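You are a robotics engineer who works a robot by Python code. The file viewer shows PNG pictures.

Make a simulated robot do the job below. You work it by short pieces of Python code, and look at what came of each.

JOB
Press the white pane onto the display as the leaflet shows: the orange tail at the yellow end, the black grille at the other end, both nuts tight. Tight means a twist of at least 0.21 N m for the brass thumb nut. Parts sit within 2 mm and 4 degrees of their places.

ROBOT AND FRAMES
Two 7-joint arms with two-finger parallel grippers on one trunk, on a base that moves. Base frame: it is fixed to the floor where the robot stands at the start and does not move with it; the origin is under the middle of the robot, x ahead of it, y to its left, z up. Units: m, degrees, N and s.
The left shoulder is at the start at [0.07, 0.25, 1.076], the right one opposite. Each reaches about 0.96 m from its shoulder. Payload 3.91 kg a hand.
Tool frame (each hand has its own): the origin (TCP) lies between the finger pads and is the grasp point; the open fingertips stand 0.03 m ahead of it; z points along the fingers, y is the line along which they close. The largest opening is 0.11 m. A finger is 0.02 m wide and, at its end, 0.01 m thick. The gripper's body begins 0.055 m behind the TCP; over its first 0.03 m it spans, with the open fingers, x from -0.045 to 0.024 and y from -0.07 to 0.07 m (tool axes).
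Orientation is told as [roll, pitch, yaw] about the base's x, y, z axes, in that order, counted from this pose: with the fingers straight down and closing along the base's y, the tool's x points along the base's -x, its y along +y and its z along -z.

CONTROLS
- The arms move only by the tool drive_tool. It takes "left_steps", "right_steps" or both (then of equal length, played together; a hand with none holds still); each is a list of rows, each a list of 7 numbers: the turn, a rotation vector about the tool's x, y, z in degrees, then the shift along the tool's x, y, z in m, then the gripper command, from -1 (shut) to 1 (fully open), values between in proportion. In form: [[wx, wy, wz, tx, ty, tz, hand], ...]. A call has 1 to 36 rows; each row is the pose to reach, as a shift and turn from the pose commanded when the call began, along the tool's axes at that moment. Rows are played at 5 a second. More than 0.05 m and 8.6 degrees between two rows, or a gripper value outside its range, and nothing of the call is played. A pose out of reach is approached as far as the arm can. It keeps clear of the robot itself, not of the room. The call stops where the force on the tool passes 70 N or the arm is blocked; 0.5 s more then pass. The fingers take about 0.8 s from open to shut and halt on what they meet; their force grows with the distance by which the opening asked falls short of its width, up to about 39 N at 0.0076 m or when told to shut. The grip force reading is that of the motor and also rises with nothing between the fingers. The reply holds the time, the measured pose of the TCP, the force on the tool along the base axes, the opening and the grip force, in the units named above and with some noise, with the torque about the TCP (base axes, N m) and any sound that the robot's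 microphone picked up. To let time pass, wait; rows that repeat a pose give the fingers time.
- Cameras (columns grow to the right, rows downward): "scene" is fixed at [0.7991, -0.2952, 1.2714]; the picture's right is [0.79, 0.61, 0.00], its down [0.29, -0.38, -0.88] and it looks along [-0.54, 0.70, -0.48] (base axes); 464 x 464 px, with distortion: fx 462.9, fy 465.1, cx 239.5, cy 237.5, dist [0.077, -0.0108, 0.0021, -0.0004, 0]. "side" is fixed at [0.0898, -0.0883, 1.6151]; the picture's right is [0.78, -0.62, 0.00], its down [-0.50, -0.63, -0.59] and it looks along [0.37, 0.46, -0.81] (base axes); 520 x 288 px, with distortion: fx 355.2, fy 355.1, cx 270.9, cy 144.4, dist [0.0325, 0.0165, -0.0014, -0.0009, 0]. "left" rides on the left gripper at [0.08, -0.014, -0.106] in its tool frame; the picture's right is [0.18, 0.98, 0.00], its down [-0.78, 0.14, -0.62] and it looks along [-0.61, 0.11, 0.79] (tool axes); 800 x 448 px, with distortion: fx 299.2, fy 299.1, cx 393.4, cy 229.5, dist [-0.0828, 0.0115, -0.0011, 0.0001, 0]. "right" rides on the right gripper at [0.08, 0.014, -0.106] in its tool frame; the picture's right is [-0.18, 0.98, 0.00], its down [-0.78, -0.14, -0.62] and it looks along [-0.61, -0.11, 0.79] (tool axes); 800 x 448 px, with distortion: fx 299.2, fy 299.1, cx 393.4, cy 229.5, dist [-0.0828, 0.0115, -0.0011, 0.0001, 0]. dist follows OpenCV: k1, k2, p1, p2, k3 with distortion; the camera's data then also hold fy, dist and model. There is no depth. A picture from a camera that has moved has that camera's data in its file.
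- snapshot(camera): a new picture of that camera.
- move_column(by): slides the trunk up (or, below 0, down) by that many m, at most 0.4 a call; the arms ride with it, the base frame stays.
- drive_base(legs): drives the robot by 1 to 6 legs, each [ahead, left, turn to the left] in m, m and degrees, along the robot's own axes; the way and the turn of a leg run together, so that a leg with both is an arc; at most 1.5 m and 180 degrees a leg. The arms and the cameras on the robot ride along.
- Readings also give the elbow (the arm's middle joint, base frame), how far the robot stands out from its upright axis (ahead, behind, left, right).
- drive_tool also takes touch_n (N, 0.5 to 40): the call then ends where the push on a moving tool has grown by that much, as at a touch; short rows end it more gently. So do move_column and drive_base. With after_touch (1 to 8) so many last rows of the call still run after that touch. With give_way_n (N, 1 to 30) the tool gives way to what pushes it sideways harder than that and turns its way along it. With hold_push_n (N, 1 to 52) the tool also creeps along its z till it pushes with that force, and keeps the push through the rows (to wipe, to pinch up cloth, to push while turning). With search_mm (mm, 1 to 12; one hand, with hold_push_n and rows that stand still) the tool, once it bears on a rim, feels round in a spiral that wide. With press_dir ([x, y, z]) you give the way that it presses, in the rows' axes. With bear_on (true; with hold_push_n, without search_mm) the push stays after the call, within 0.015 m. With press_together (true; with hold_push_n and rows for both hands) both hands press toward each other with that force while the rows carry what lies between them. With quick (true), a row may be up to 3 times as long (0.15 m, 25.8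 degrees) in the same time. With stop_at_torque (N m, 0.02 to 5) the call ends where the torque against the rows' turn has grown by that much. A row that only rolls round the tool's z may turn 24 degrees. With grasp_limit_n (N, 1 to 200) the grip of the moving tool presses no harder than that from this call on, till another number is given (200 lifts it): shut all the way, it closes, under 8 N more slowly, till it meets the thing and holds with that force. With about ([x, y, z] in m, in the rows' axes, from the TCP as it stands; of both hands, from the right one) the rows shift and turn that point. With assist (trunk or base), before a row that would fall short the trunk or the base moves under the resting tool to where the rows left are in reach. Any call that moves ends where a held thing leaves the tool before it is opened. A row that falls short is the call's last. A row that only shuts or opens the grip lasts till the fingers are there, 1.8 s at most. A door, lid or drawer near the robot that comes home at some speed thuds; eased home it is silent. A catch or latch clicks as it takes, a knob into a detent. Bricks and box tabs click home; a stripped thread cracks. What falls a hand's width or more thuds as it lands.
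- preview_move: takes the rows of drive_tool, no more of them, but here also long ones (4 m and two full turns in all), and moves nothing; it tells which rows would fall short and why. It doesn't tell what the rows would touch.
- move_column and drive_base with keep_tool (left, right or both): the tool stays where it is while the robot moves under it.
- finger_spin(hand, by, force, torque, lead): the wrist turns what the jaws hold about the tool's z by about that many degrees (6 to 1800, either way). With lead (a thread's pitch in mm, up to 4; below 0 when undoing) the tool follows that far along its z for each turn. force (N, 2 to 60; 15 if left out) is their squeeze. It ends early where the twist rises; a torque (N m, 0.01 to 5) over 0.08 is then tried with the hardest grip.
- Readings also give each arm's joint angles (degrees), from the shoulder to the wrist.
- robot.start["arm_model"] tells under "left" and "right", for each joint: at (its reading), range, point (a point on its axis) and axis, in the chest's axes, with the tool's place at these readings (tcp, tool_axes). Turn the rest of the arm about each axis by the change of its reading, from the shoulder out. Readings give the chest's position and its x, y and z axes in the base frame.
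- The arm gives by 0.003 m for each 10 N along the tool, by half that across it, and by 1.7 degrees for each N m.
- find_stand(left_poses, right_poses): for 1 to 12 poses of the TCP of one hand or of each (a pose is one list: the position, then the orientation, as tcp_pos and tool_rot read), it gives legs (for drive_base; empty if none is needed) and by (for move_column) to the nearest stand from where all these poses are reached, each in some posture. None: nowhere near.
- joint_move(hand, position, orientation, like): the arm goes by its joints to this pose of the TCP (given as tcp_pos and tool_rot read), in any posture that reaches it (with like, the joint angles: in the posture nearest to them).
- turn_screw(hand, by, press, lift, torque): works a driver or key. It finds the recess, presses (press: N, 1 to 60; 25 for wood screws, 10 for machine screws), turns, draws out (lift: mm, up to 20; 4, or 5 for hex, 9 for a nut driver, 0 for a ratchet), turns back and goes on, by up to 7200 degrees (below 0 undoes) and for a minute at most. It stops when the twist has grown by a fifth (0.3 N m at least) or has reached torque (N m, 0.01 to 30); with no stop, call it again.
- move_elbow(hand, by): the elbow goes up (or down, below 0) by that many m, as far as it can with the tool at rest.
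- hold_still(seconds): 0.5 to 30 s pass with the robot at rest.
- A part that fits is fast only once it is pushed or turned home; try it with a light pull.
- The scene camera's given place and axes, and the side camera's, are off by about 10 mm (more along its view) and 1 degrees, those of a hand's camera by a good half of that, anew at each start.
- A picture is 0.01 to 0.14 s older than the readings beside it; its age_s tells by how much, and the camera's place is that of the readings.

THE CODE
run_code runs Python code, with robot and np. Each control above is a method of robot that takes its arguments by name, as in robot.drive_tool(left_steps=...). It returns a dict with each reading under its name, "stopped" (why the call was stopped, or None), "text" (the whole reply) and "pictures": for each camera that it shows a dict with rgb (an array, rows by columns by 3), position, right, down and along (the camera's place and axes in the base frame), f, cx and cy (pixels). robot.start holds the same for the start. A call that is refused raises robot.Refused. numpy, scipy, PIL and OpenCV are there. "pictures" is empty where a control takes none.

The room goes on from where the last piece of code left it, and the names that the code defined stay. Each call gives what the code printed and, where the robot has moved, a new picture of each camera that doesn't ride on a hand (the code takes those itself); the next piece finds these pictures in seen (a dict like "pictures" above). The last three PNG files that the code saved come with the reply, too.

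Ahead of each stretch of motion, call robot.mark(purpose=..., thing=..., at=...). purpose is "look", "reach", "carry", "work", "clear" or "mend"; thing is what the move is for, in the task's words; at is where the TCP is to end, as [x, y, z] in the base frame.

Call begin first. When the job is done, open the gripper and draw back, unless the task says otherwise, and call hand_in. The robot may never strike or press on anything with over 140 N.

Request:
begin()

```text
The code runs in /workdir/runs/start0.
clock: 0.0
left_tcp_pos: [0.394, 0.5722, 1.0343]
left_tool_rot: [0.1, 0.1, -0.1]
left_force: [-0.7, -0.2, 0.4]
left_wrist_torque: [-0.01, 0.03, 0.04]
left_opening: 0.1102
left_grip_force: 0.1
left_joint angles: [-46.1, 85.9, 72.3, 109.6, 96.4, -115.4, 17.5]
left_elbow: [0.0665, 0.6494, 1.0623]
right_tcp_pos: [0.4247, 0.0036, 1.1171]
right_tool_rot: [-0.1, 0.0, 0.0]
right_force: [-0.2, 0.2, -0.4]
right_wrist_torque: [0.02, 0.0, 0.01]
right_opening: 0.1099
right_grip_force: 0.1
right_joint angles: [98.9, 14.1, -62.4, 107.2, 108.5, -115.1, 99.4]
right_elbow: [0.4517, -0.3277, 1.1461]
trunk travel left (down, up): [-0.511, 0.429]
robot x, y, heading: [0.0021, -0.0023, -0.0]
stands out: [0.529, 0.29, 0.717, 0.401]
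chest position: [0.003, 0.0028, 1.0762]
chest axes: [[1.0, 0.0, -0.003], [0.0, 1.0, -0.0019], [0.003, 0.0019, 1.0]]
at 0 s; pictures: scene, side
```

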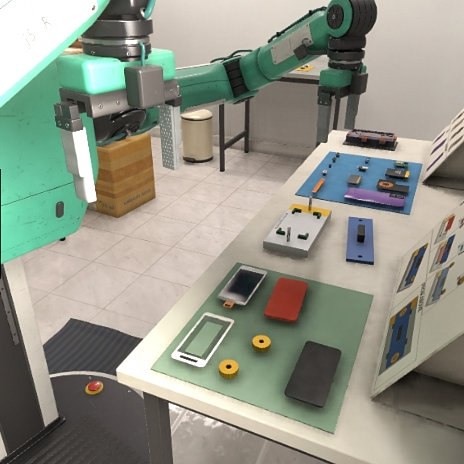

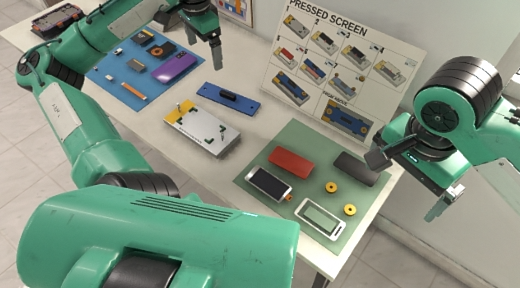

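```python
from PIL import Image
import cv2
print(robot.start.keys())
P={}
for c in ['scene','side','left','right']:
    r=robot.snapshot(camera=c)
    p=r['pictures'][c]; P[c]=p
    print(c,{k:v for k,v in p.items() if k!='rgb'})
Image.fromarray(P['left']['rgb']).save('l0.png')
Image.fromarray(P['right']['rgb']).save('r0.png')
Image.fromarray(P['side']['rgb']).resize((1560,864),Image.LANCZOS).save('side0.png')
print(robot.start['arm_model'])
```

```text
dict_keys(['stopped', 'text', 'clock', 'left_tcp_pos', 'left_tool_rot', 'left_force', 'left_wrist_torque', 'left_opening', 'left_grip_force', 'left_joint angles', 'left_elbow', 'right_tcp_pos', 'right_tool_rot', 'right_force', 'right_wrist_torque', 'right_opening', 'right_grip_force', 'right_joint angles', 'right_elbow', 'trunk travel left (down, up)', 'robot x, y, heading', 'stands out', 'chest position', 'chest axes', 'pictures', 'arm_model'])
scene {'position': array([ 0.7991, -0.2952,  1.2714]), 'right': array([0.7933, 0.6088, 0.    ]), 'down': array([ 0.2895, -0.3772, -0.8797]), 'along': array([-0.5356,  0.6979, -0.4755]), 'f': 462.9, 'cx': 239.5, 'cy': 237.5, 'fy': 465.1, 'dist': array([ 0.077 , -0.0108,  0.0021, -0.0004,  0.    ]), 'model': 'radial', 'age_s': 0.095}
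side {'position': array([ 0.0898, -0.0883,  1.6151]), 'right': array([ 0.7843, -0.6204,  0.    ]), 'down': array([-0.5012, -0.6336, -0.5894]), 'along': array([ 0.3657,  0.4623, -0.8078]), 'f': 355.2, 'cx': 270.9, 'cy': 144.4, 'fy': 355.1, 'dist': array([ 0.0325,  0.0165, -0.0014, -0.0009,  0.    ]), 'model': 'radial', 'age_s': 0.047}
left {'position': array([0.3149, 0.558 , 1.1389]), 'right': array([-1.764e-01,  9.843e-01, -4.000e-04]), 'down': array([0.7765, 0.1393, 0.6145]), 'along': array([ 0.6049,  0.108 , -0.7889]), 'f': 299.2, 'cx': 393.4, 'cy': 229.5, 'fy': 299.1, 'dist': array([-0.0828,  0.0115, -0.0011,  0.0001,  0.    ]), 'model': 'radial', 'age_s': 0.024}
right {'position': array([0.3447, 0.0172, 1.2227]), 'right': array([1.788e-01, 9.839e-01, 7.000e-04]), 'down': array([ 0.7768, -0.1416,  0.6135]), 'along': array([ 0.6037, -0.1092, -0.7896]), 'f': 299.2, 'cx': 393.4, 'cy': 229.5, 'fy': 299.1, 'dist': array([-0.0828,  0.0115, -0.0011,  0.0001,  0.    ]), 'model': 'radial', 'age_s': 0.045}
{'left': {'at': [-46.09, 85.94, 72.31, 109.64, 96.36, -115.44, 17.48], 'range': [[-66.0, 170.0], [-23.0, 147.0], [-147.0, 147.0], [2.0, 144.0], [-164.0, 164.0], [-115.0, 115.0], [-172.0, 172.0]], 'point': [[0.0668, 0.1723, 0.0009], [0.0668, 0.2479, 0.001], [0.0607, 0.3677, -0.0047], [0.0643, 0.6483, -0.0091], [0.1711, 0.6353, 0.0443], [0.3873, 0.5667, 0.1532], [0.3876, 0.5668, 0.0982]], 'axis': [[0.0, -1.0, -0.0019], [0.6956, 0.0014, -0.7184], [0.0509, -0.9976, 0.0473], [0.445, -0.0198, -0.8953], [-0.8591, 0.2726, -0.4331], [-0.3004, -0.9538, -0.0044], [-0.005, -0.003, 1.0]], 'slides': [False, False, False, False, False, False, False], 'tcp': [0.3882, 0.5673, -0.0368], 'tool_axes': [[-1.0, 0.0, -0.005], [0.0, 1.0, 0.003], [0.005, 0.003, -1.0]]}, 'right': {'at': [98.94, 14.11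, -62.41, 107.2, 108.49, -115.09, 99.37], 'range': [[-66.0, 170.0], [-23.0, 147.0], [-147.0, 147.0], [2.0, 144.0], [-164.0, 164.0], [-115.0, 115.0], [-172.0, 172.0]], 'point': [[0.0668, -0.1765, 0.0002], [0.0668, -0.2521, 0.0], [0.1817, -0.2813, 0.0184], [0.4527, -0.3325, 0.0711], [0.4541, -0.2264, 0.1274], [0.4165, -0.0019, 0.2345], [0.4168, -0.0017, 0.1795]], 'axis': [[0.0, -1.0, -0.0019], [0.1583, 0.0019, -0.9874], [0.9576, -0.244, 0.1531], [-0.2518, -0.4508, 0.8564], [-0.1495, 0.8924, 0.4258], [0.9867, 0.1627, 0.0054], [0.005, 0.0028, -1.0]], 'slides': [False, False, False, False, False, False, False], 'tcp': [0.4174, -0.0014, 0.0445], 'tool_axes': [[-1.0, 0.0001, -0.005], [0.0001, 1.0, 0.0028], [0.005, 0.0028, -1.0]]}}
at 0 s; pictures: l0.png, r0.png, side0.png
```

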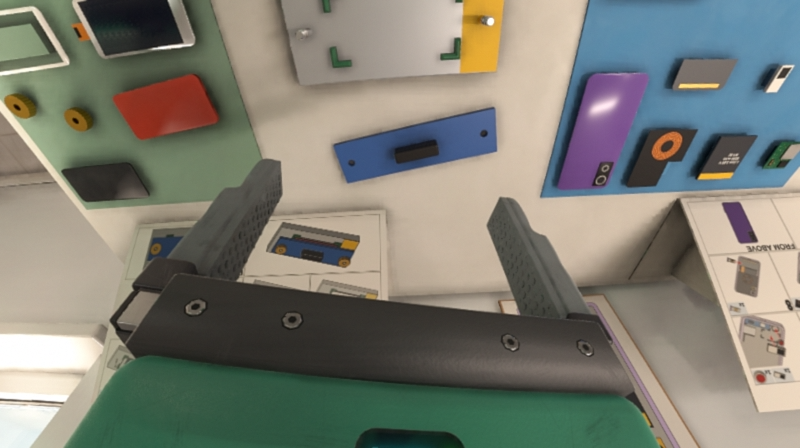

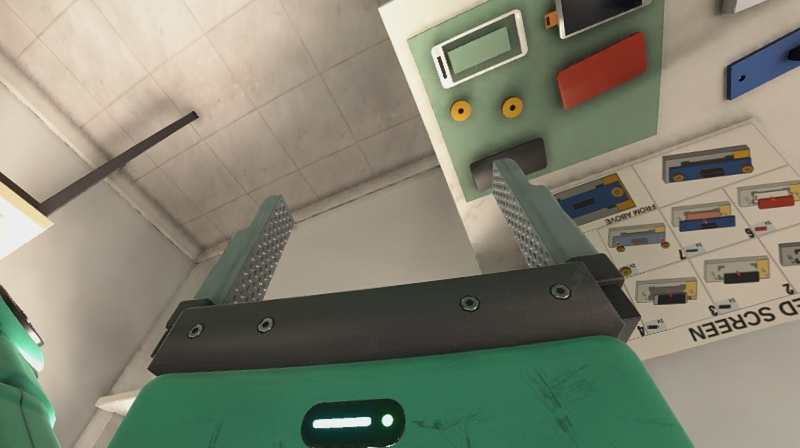

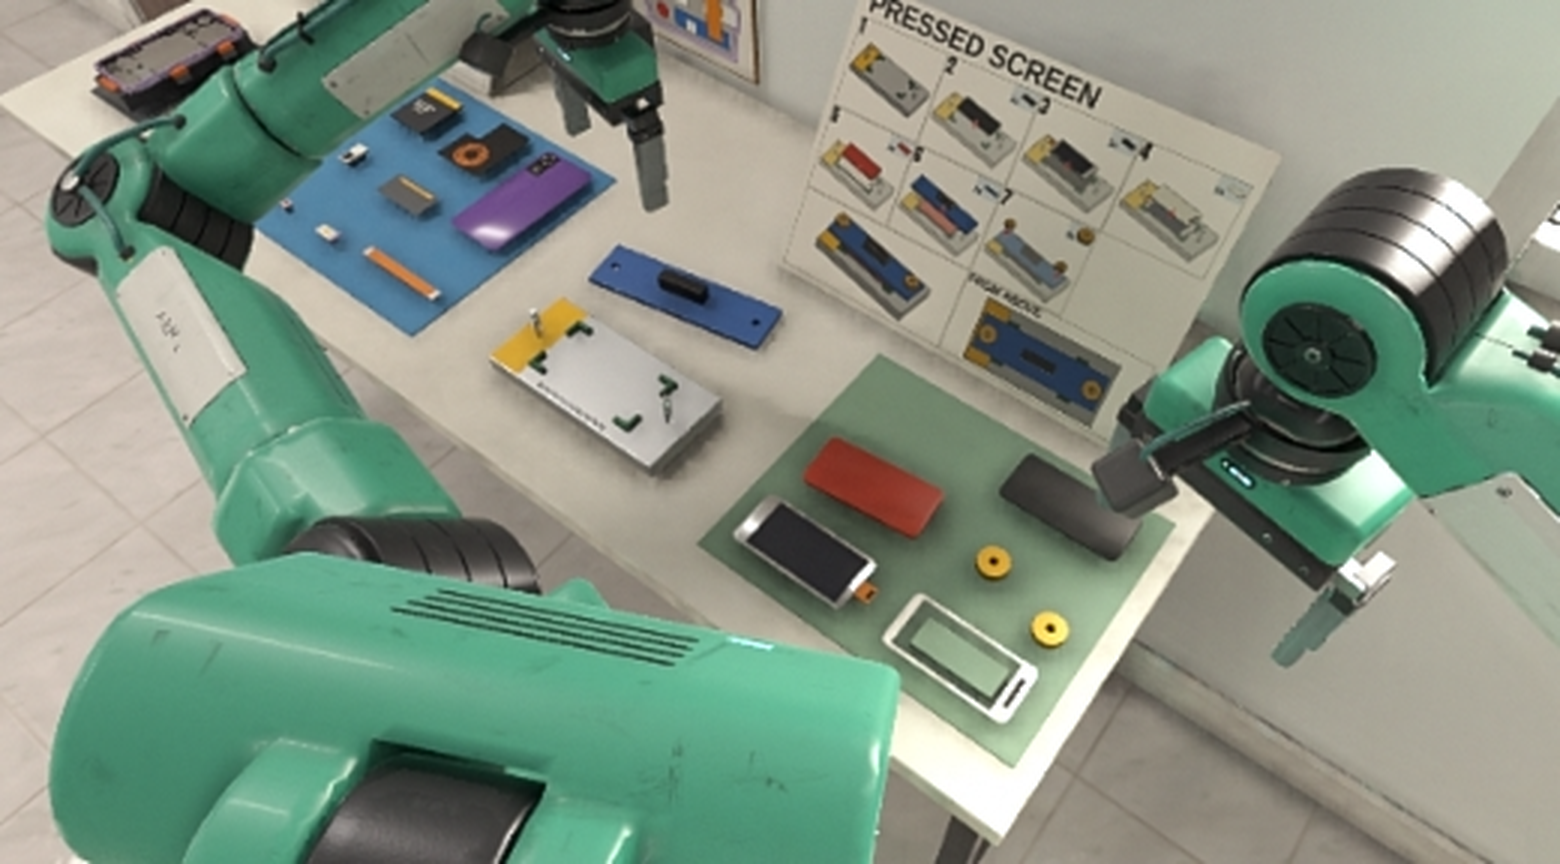

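```python
def avg(c,n=8):
    ims=[]
    for i in range(n):
        p=robot.snapshot(camera=c)['pictures'][c]
        ims.append(p['rgb'].astype(np.float32))
    p=dict(p); p['rgb']=np.clip(np.mean(ims,0),0,255).astype(np.uint8)
    return p
for c in ['scene','side','left','right']:
    P[c]=avg(c,8)
def crop(p,x0,y0,x1,y1,s,name,rot=0,grid=False):
    im=Image.fromarray(p['rgb'][y0:y1,x0:x1]).resize(((x1-x0)*s,(y1-y0)*s),Image.BICUBIC)
    if rot: im=im.rotate(rot,expand=True)
    im.save(name)
crop(P['side'],255,0,435,150,8,'a.png')
crop(P['right'],540,110,800,360,6,'b.png',180)
crop(P['scene'],364,180,464,400,6,'c.png')
print(robot.hold_still.__doc__)
```

```text
None
at 0 s; pictures: a.png, b.png, c.png
```

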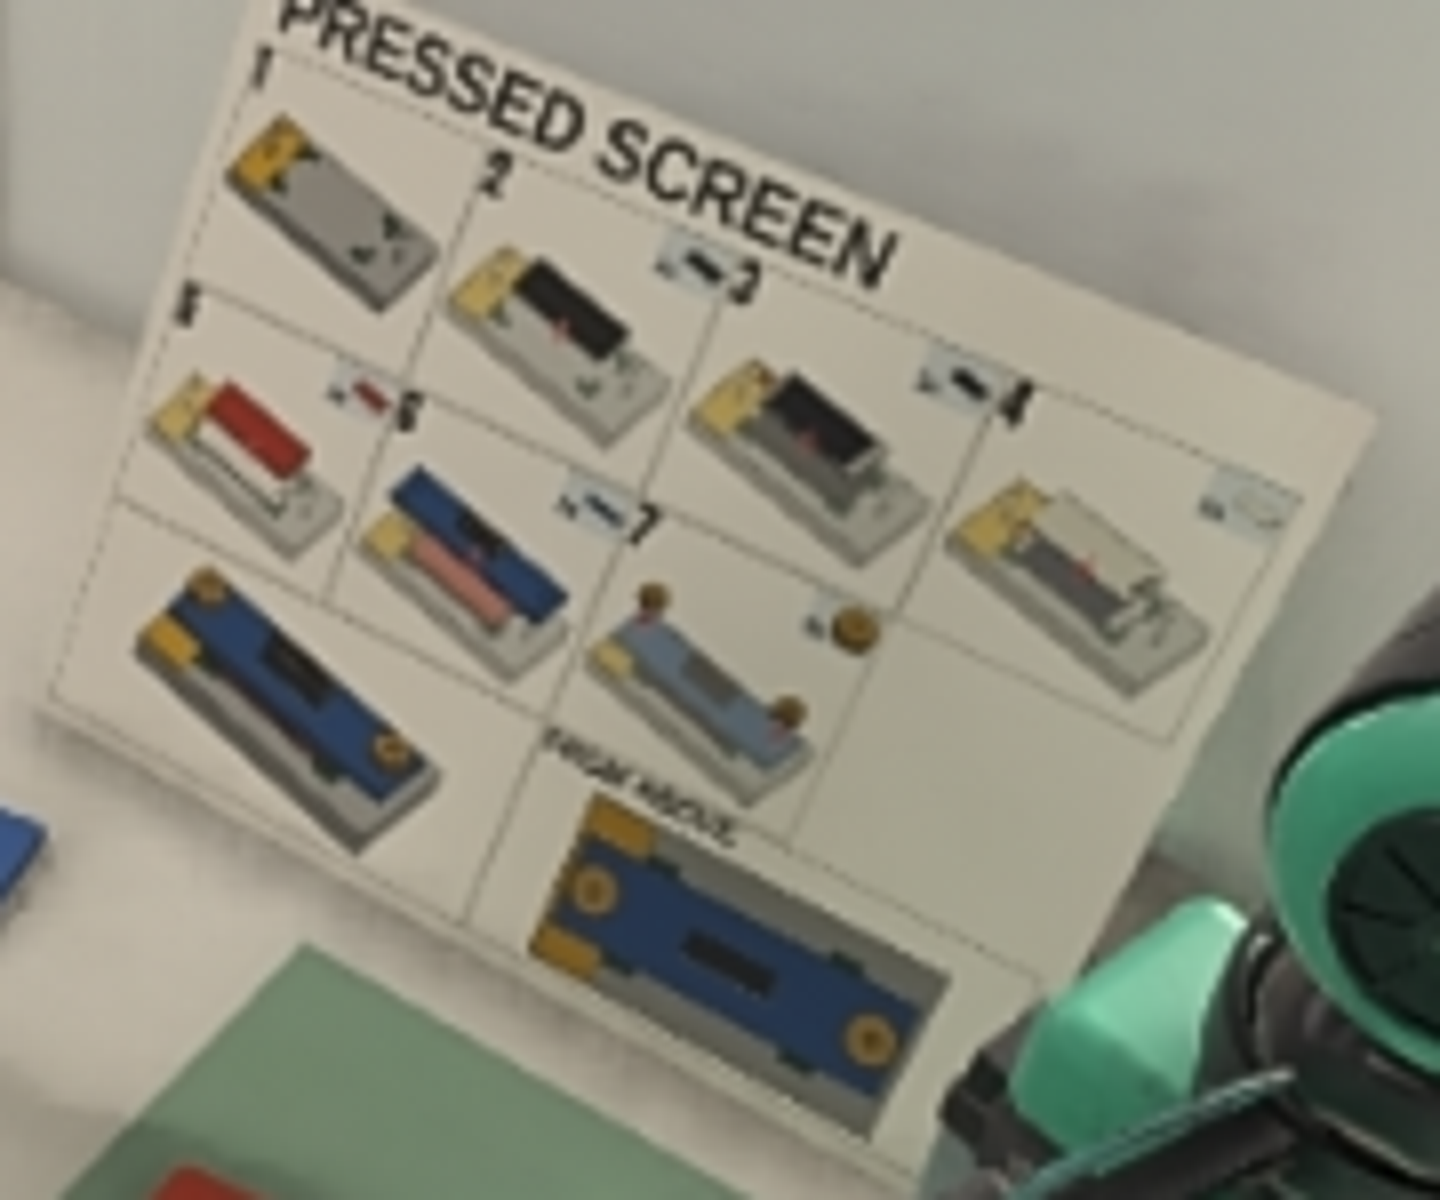

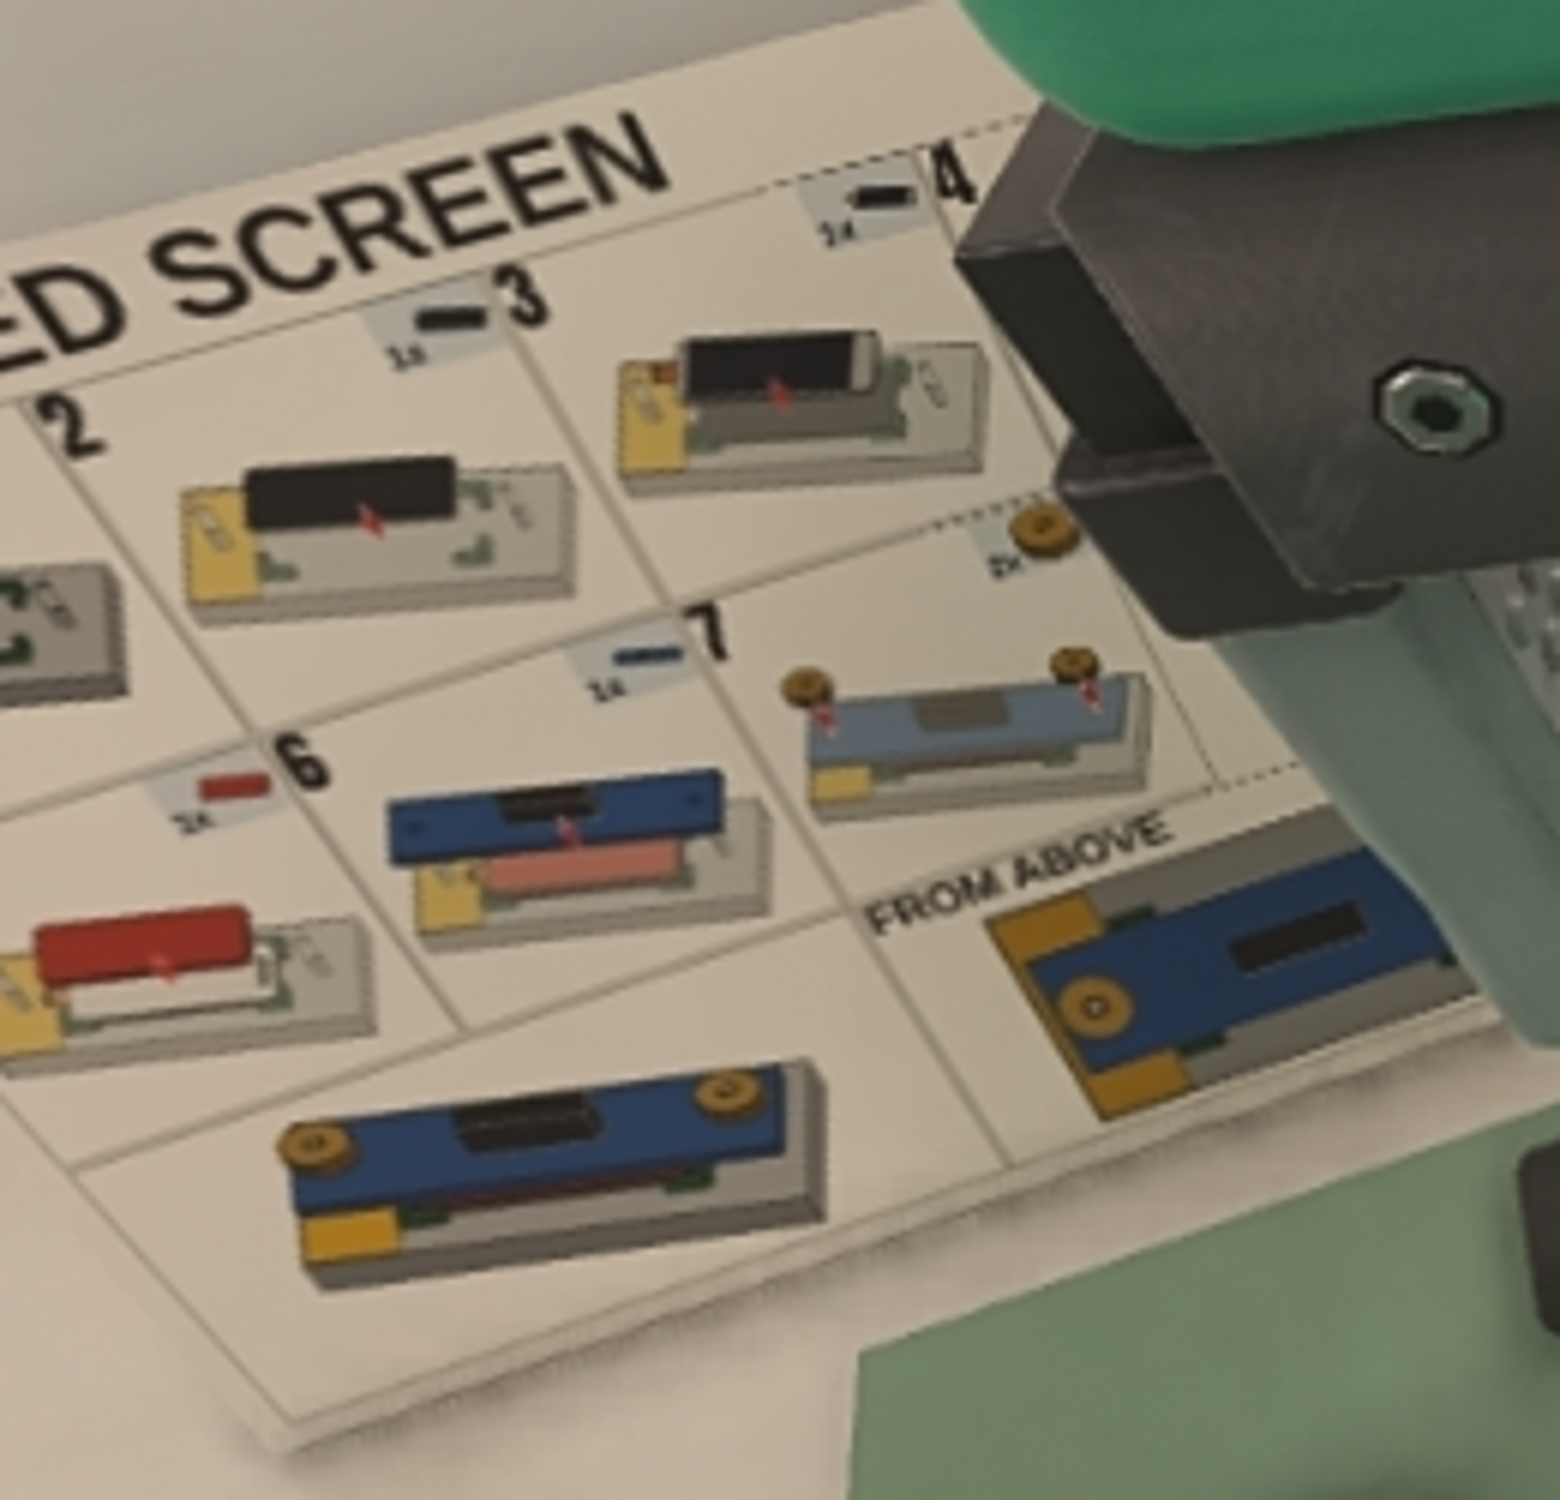

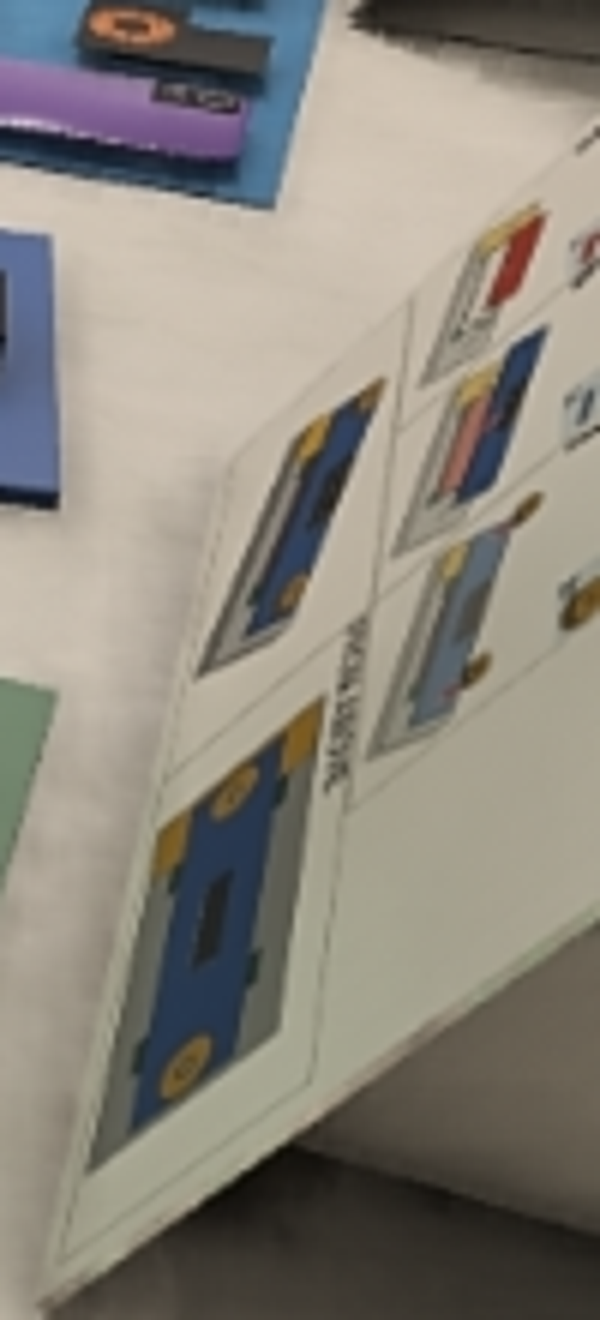

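```python
from PIL import ImageDraw
def crop(p,x0,y0,x1,y1,s,name,step=10,pts=None,gain=1.0):
    a=np.clip(p['rgb'][y0:y1,x0:x1].astype(np.float32)*gain,0,255).astype(np.uint8)
    im=Image.fromarray(a).resize(((x1-x0)*s,(y1-y0)*s),Image.BICUBIC)
    d=ImageDraw.Draw(im)
    if step:
        for x in range((x0+step-1)//step*step,x1,step):
            X=(x-x0+0.5)*s
            d.line([(X,0),(X,8)],fill=(255,0,255)); d.text((X+2,8),str(x),fill=(255,0,255))
            for y in range((y0+step-1)//step*step,y1,step):
                Y=(y-y0+0.5)*s
                d.point([(X,Y),(X+1,Y),(X,Y+1),(X-1,Y),(X,Y-1)],fill=(255,0,255))
        for y in range((y0+step-1)//step*step,y1,step):
            Y=(y-y0+0.5)*s
            d.line([(0,Y),(8,Y)],fill=(255,0,255)); d.text((10,Y-4),str(y),fill=(255,0,255))
    if pts is not None:
        for q in pts:
            q=np.atleast_2d(q)
            Q=[((u-x0+0.5)*s,(v-y0+0.5)*s) for u,v in q]
            if len(Q)==1:
                X,Y=Q[0]; d.line([(X-5,Y),(X+5,Y)],fill=(0,255,255)); d.line([(X,Y-5),(X,Y+5)],fill=(0,255,255))
            else: d.line(Q,fill=(0,255,255))
    im.save(name)
crop(P['scene'],140,250,380,440,6,'a.png')
crop(P['right'],390,0,690,210,5,'b.png')
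crop(P['left'],270,0,520,200,6,'c.png')
```

```text
at 0 s; pictures: a.png, b.png, c.png
```

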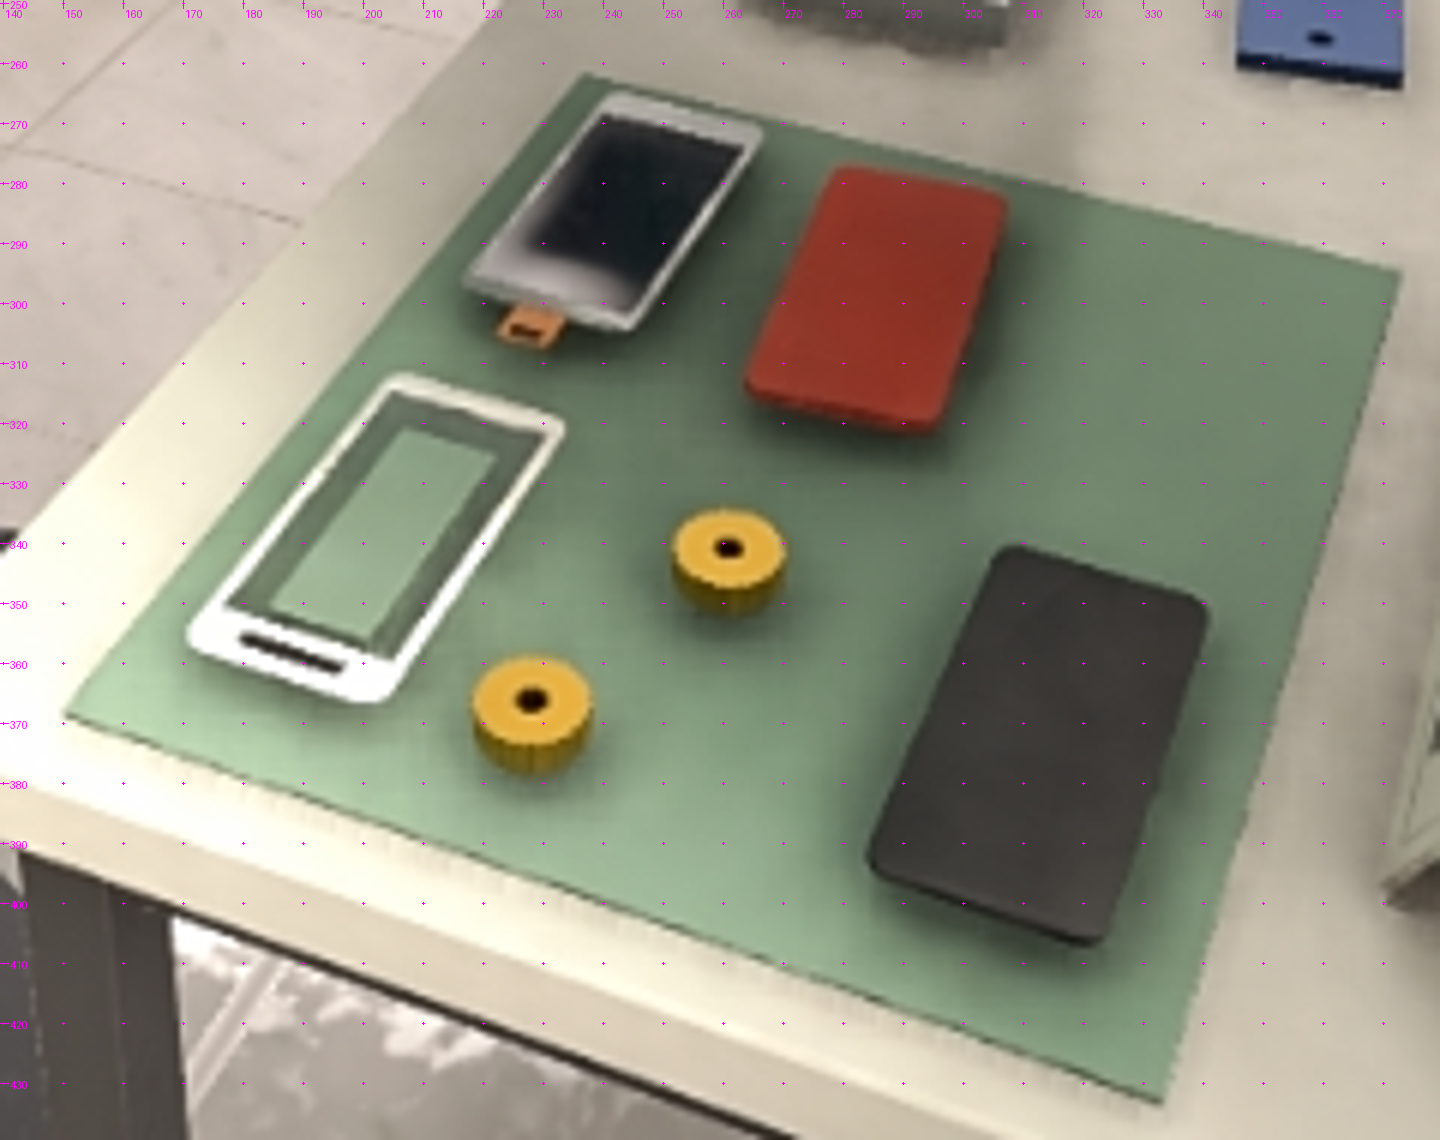

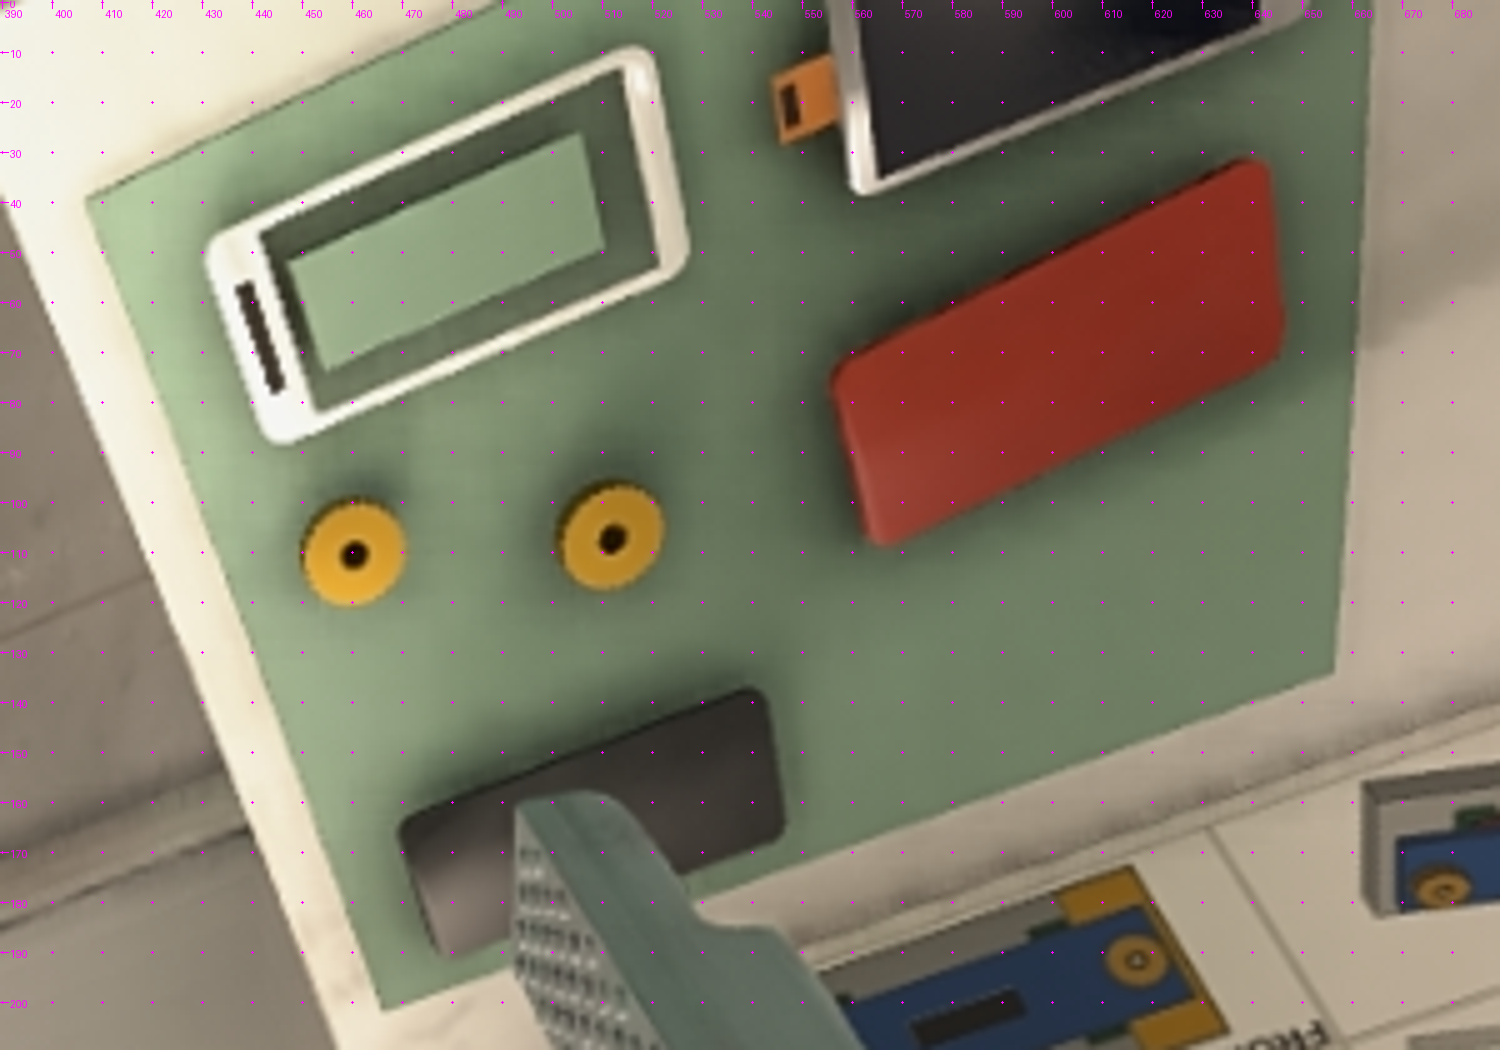

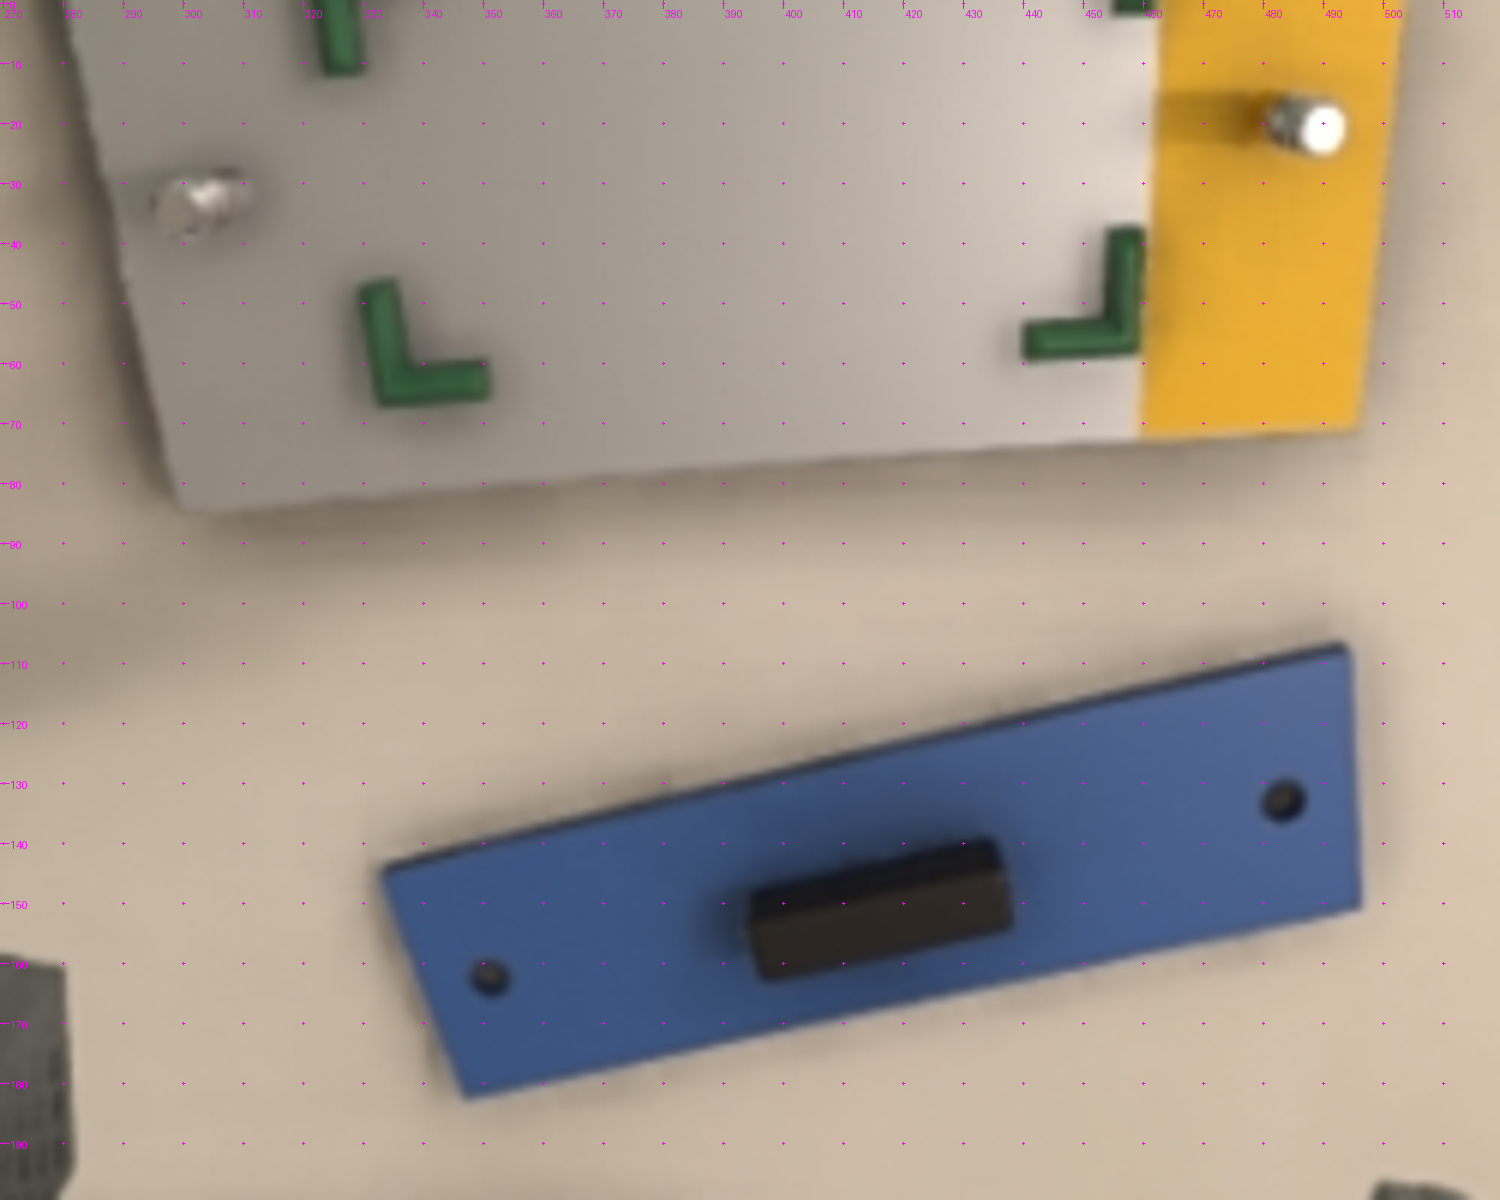

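```python
crop(P['scene'],250,180,400,280,10,'a.png')
crop(P['left'],0,0,280,230,5,'b.png')
crop(P['side'],150,70,400,270,6,'c.png')
```

```text
at 0 s; pictures: a.png, b.png, c.png
```

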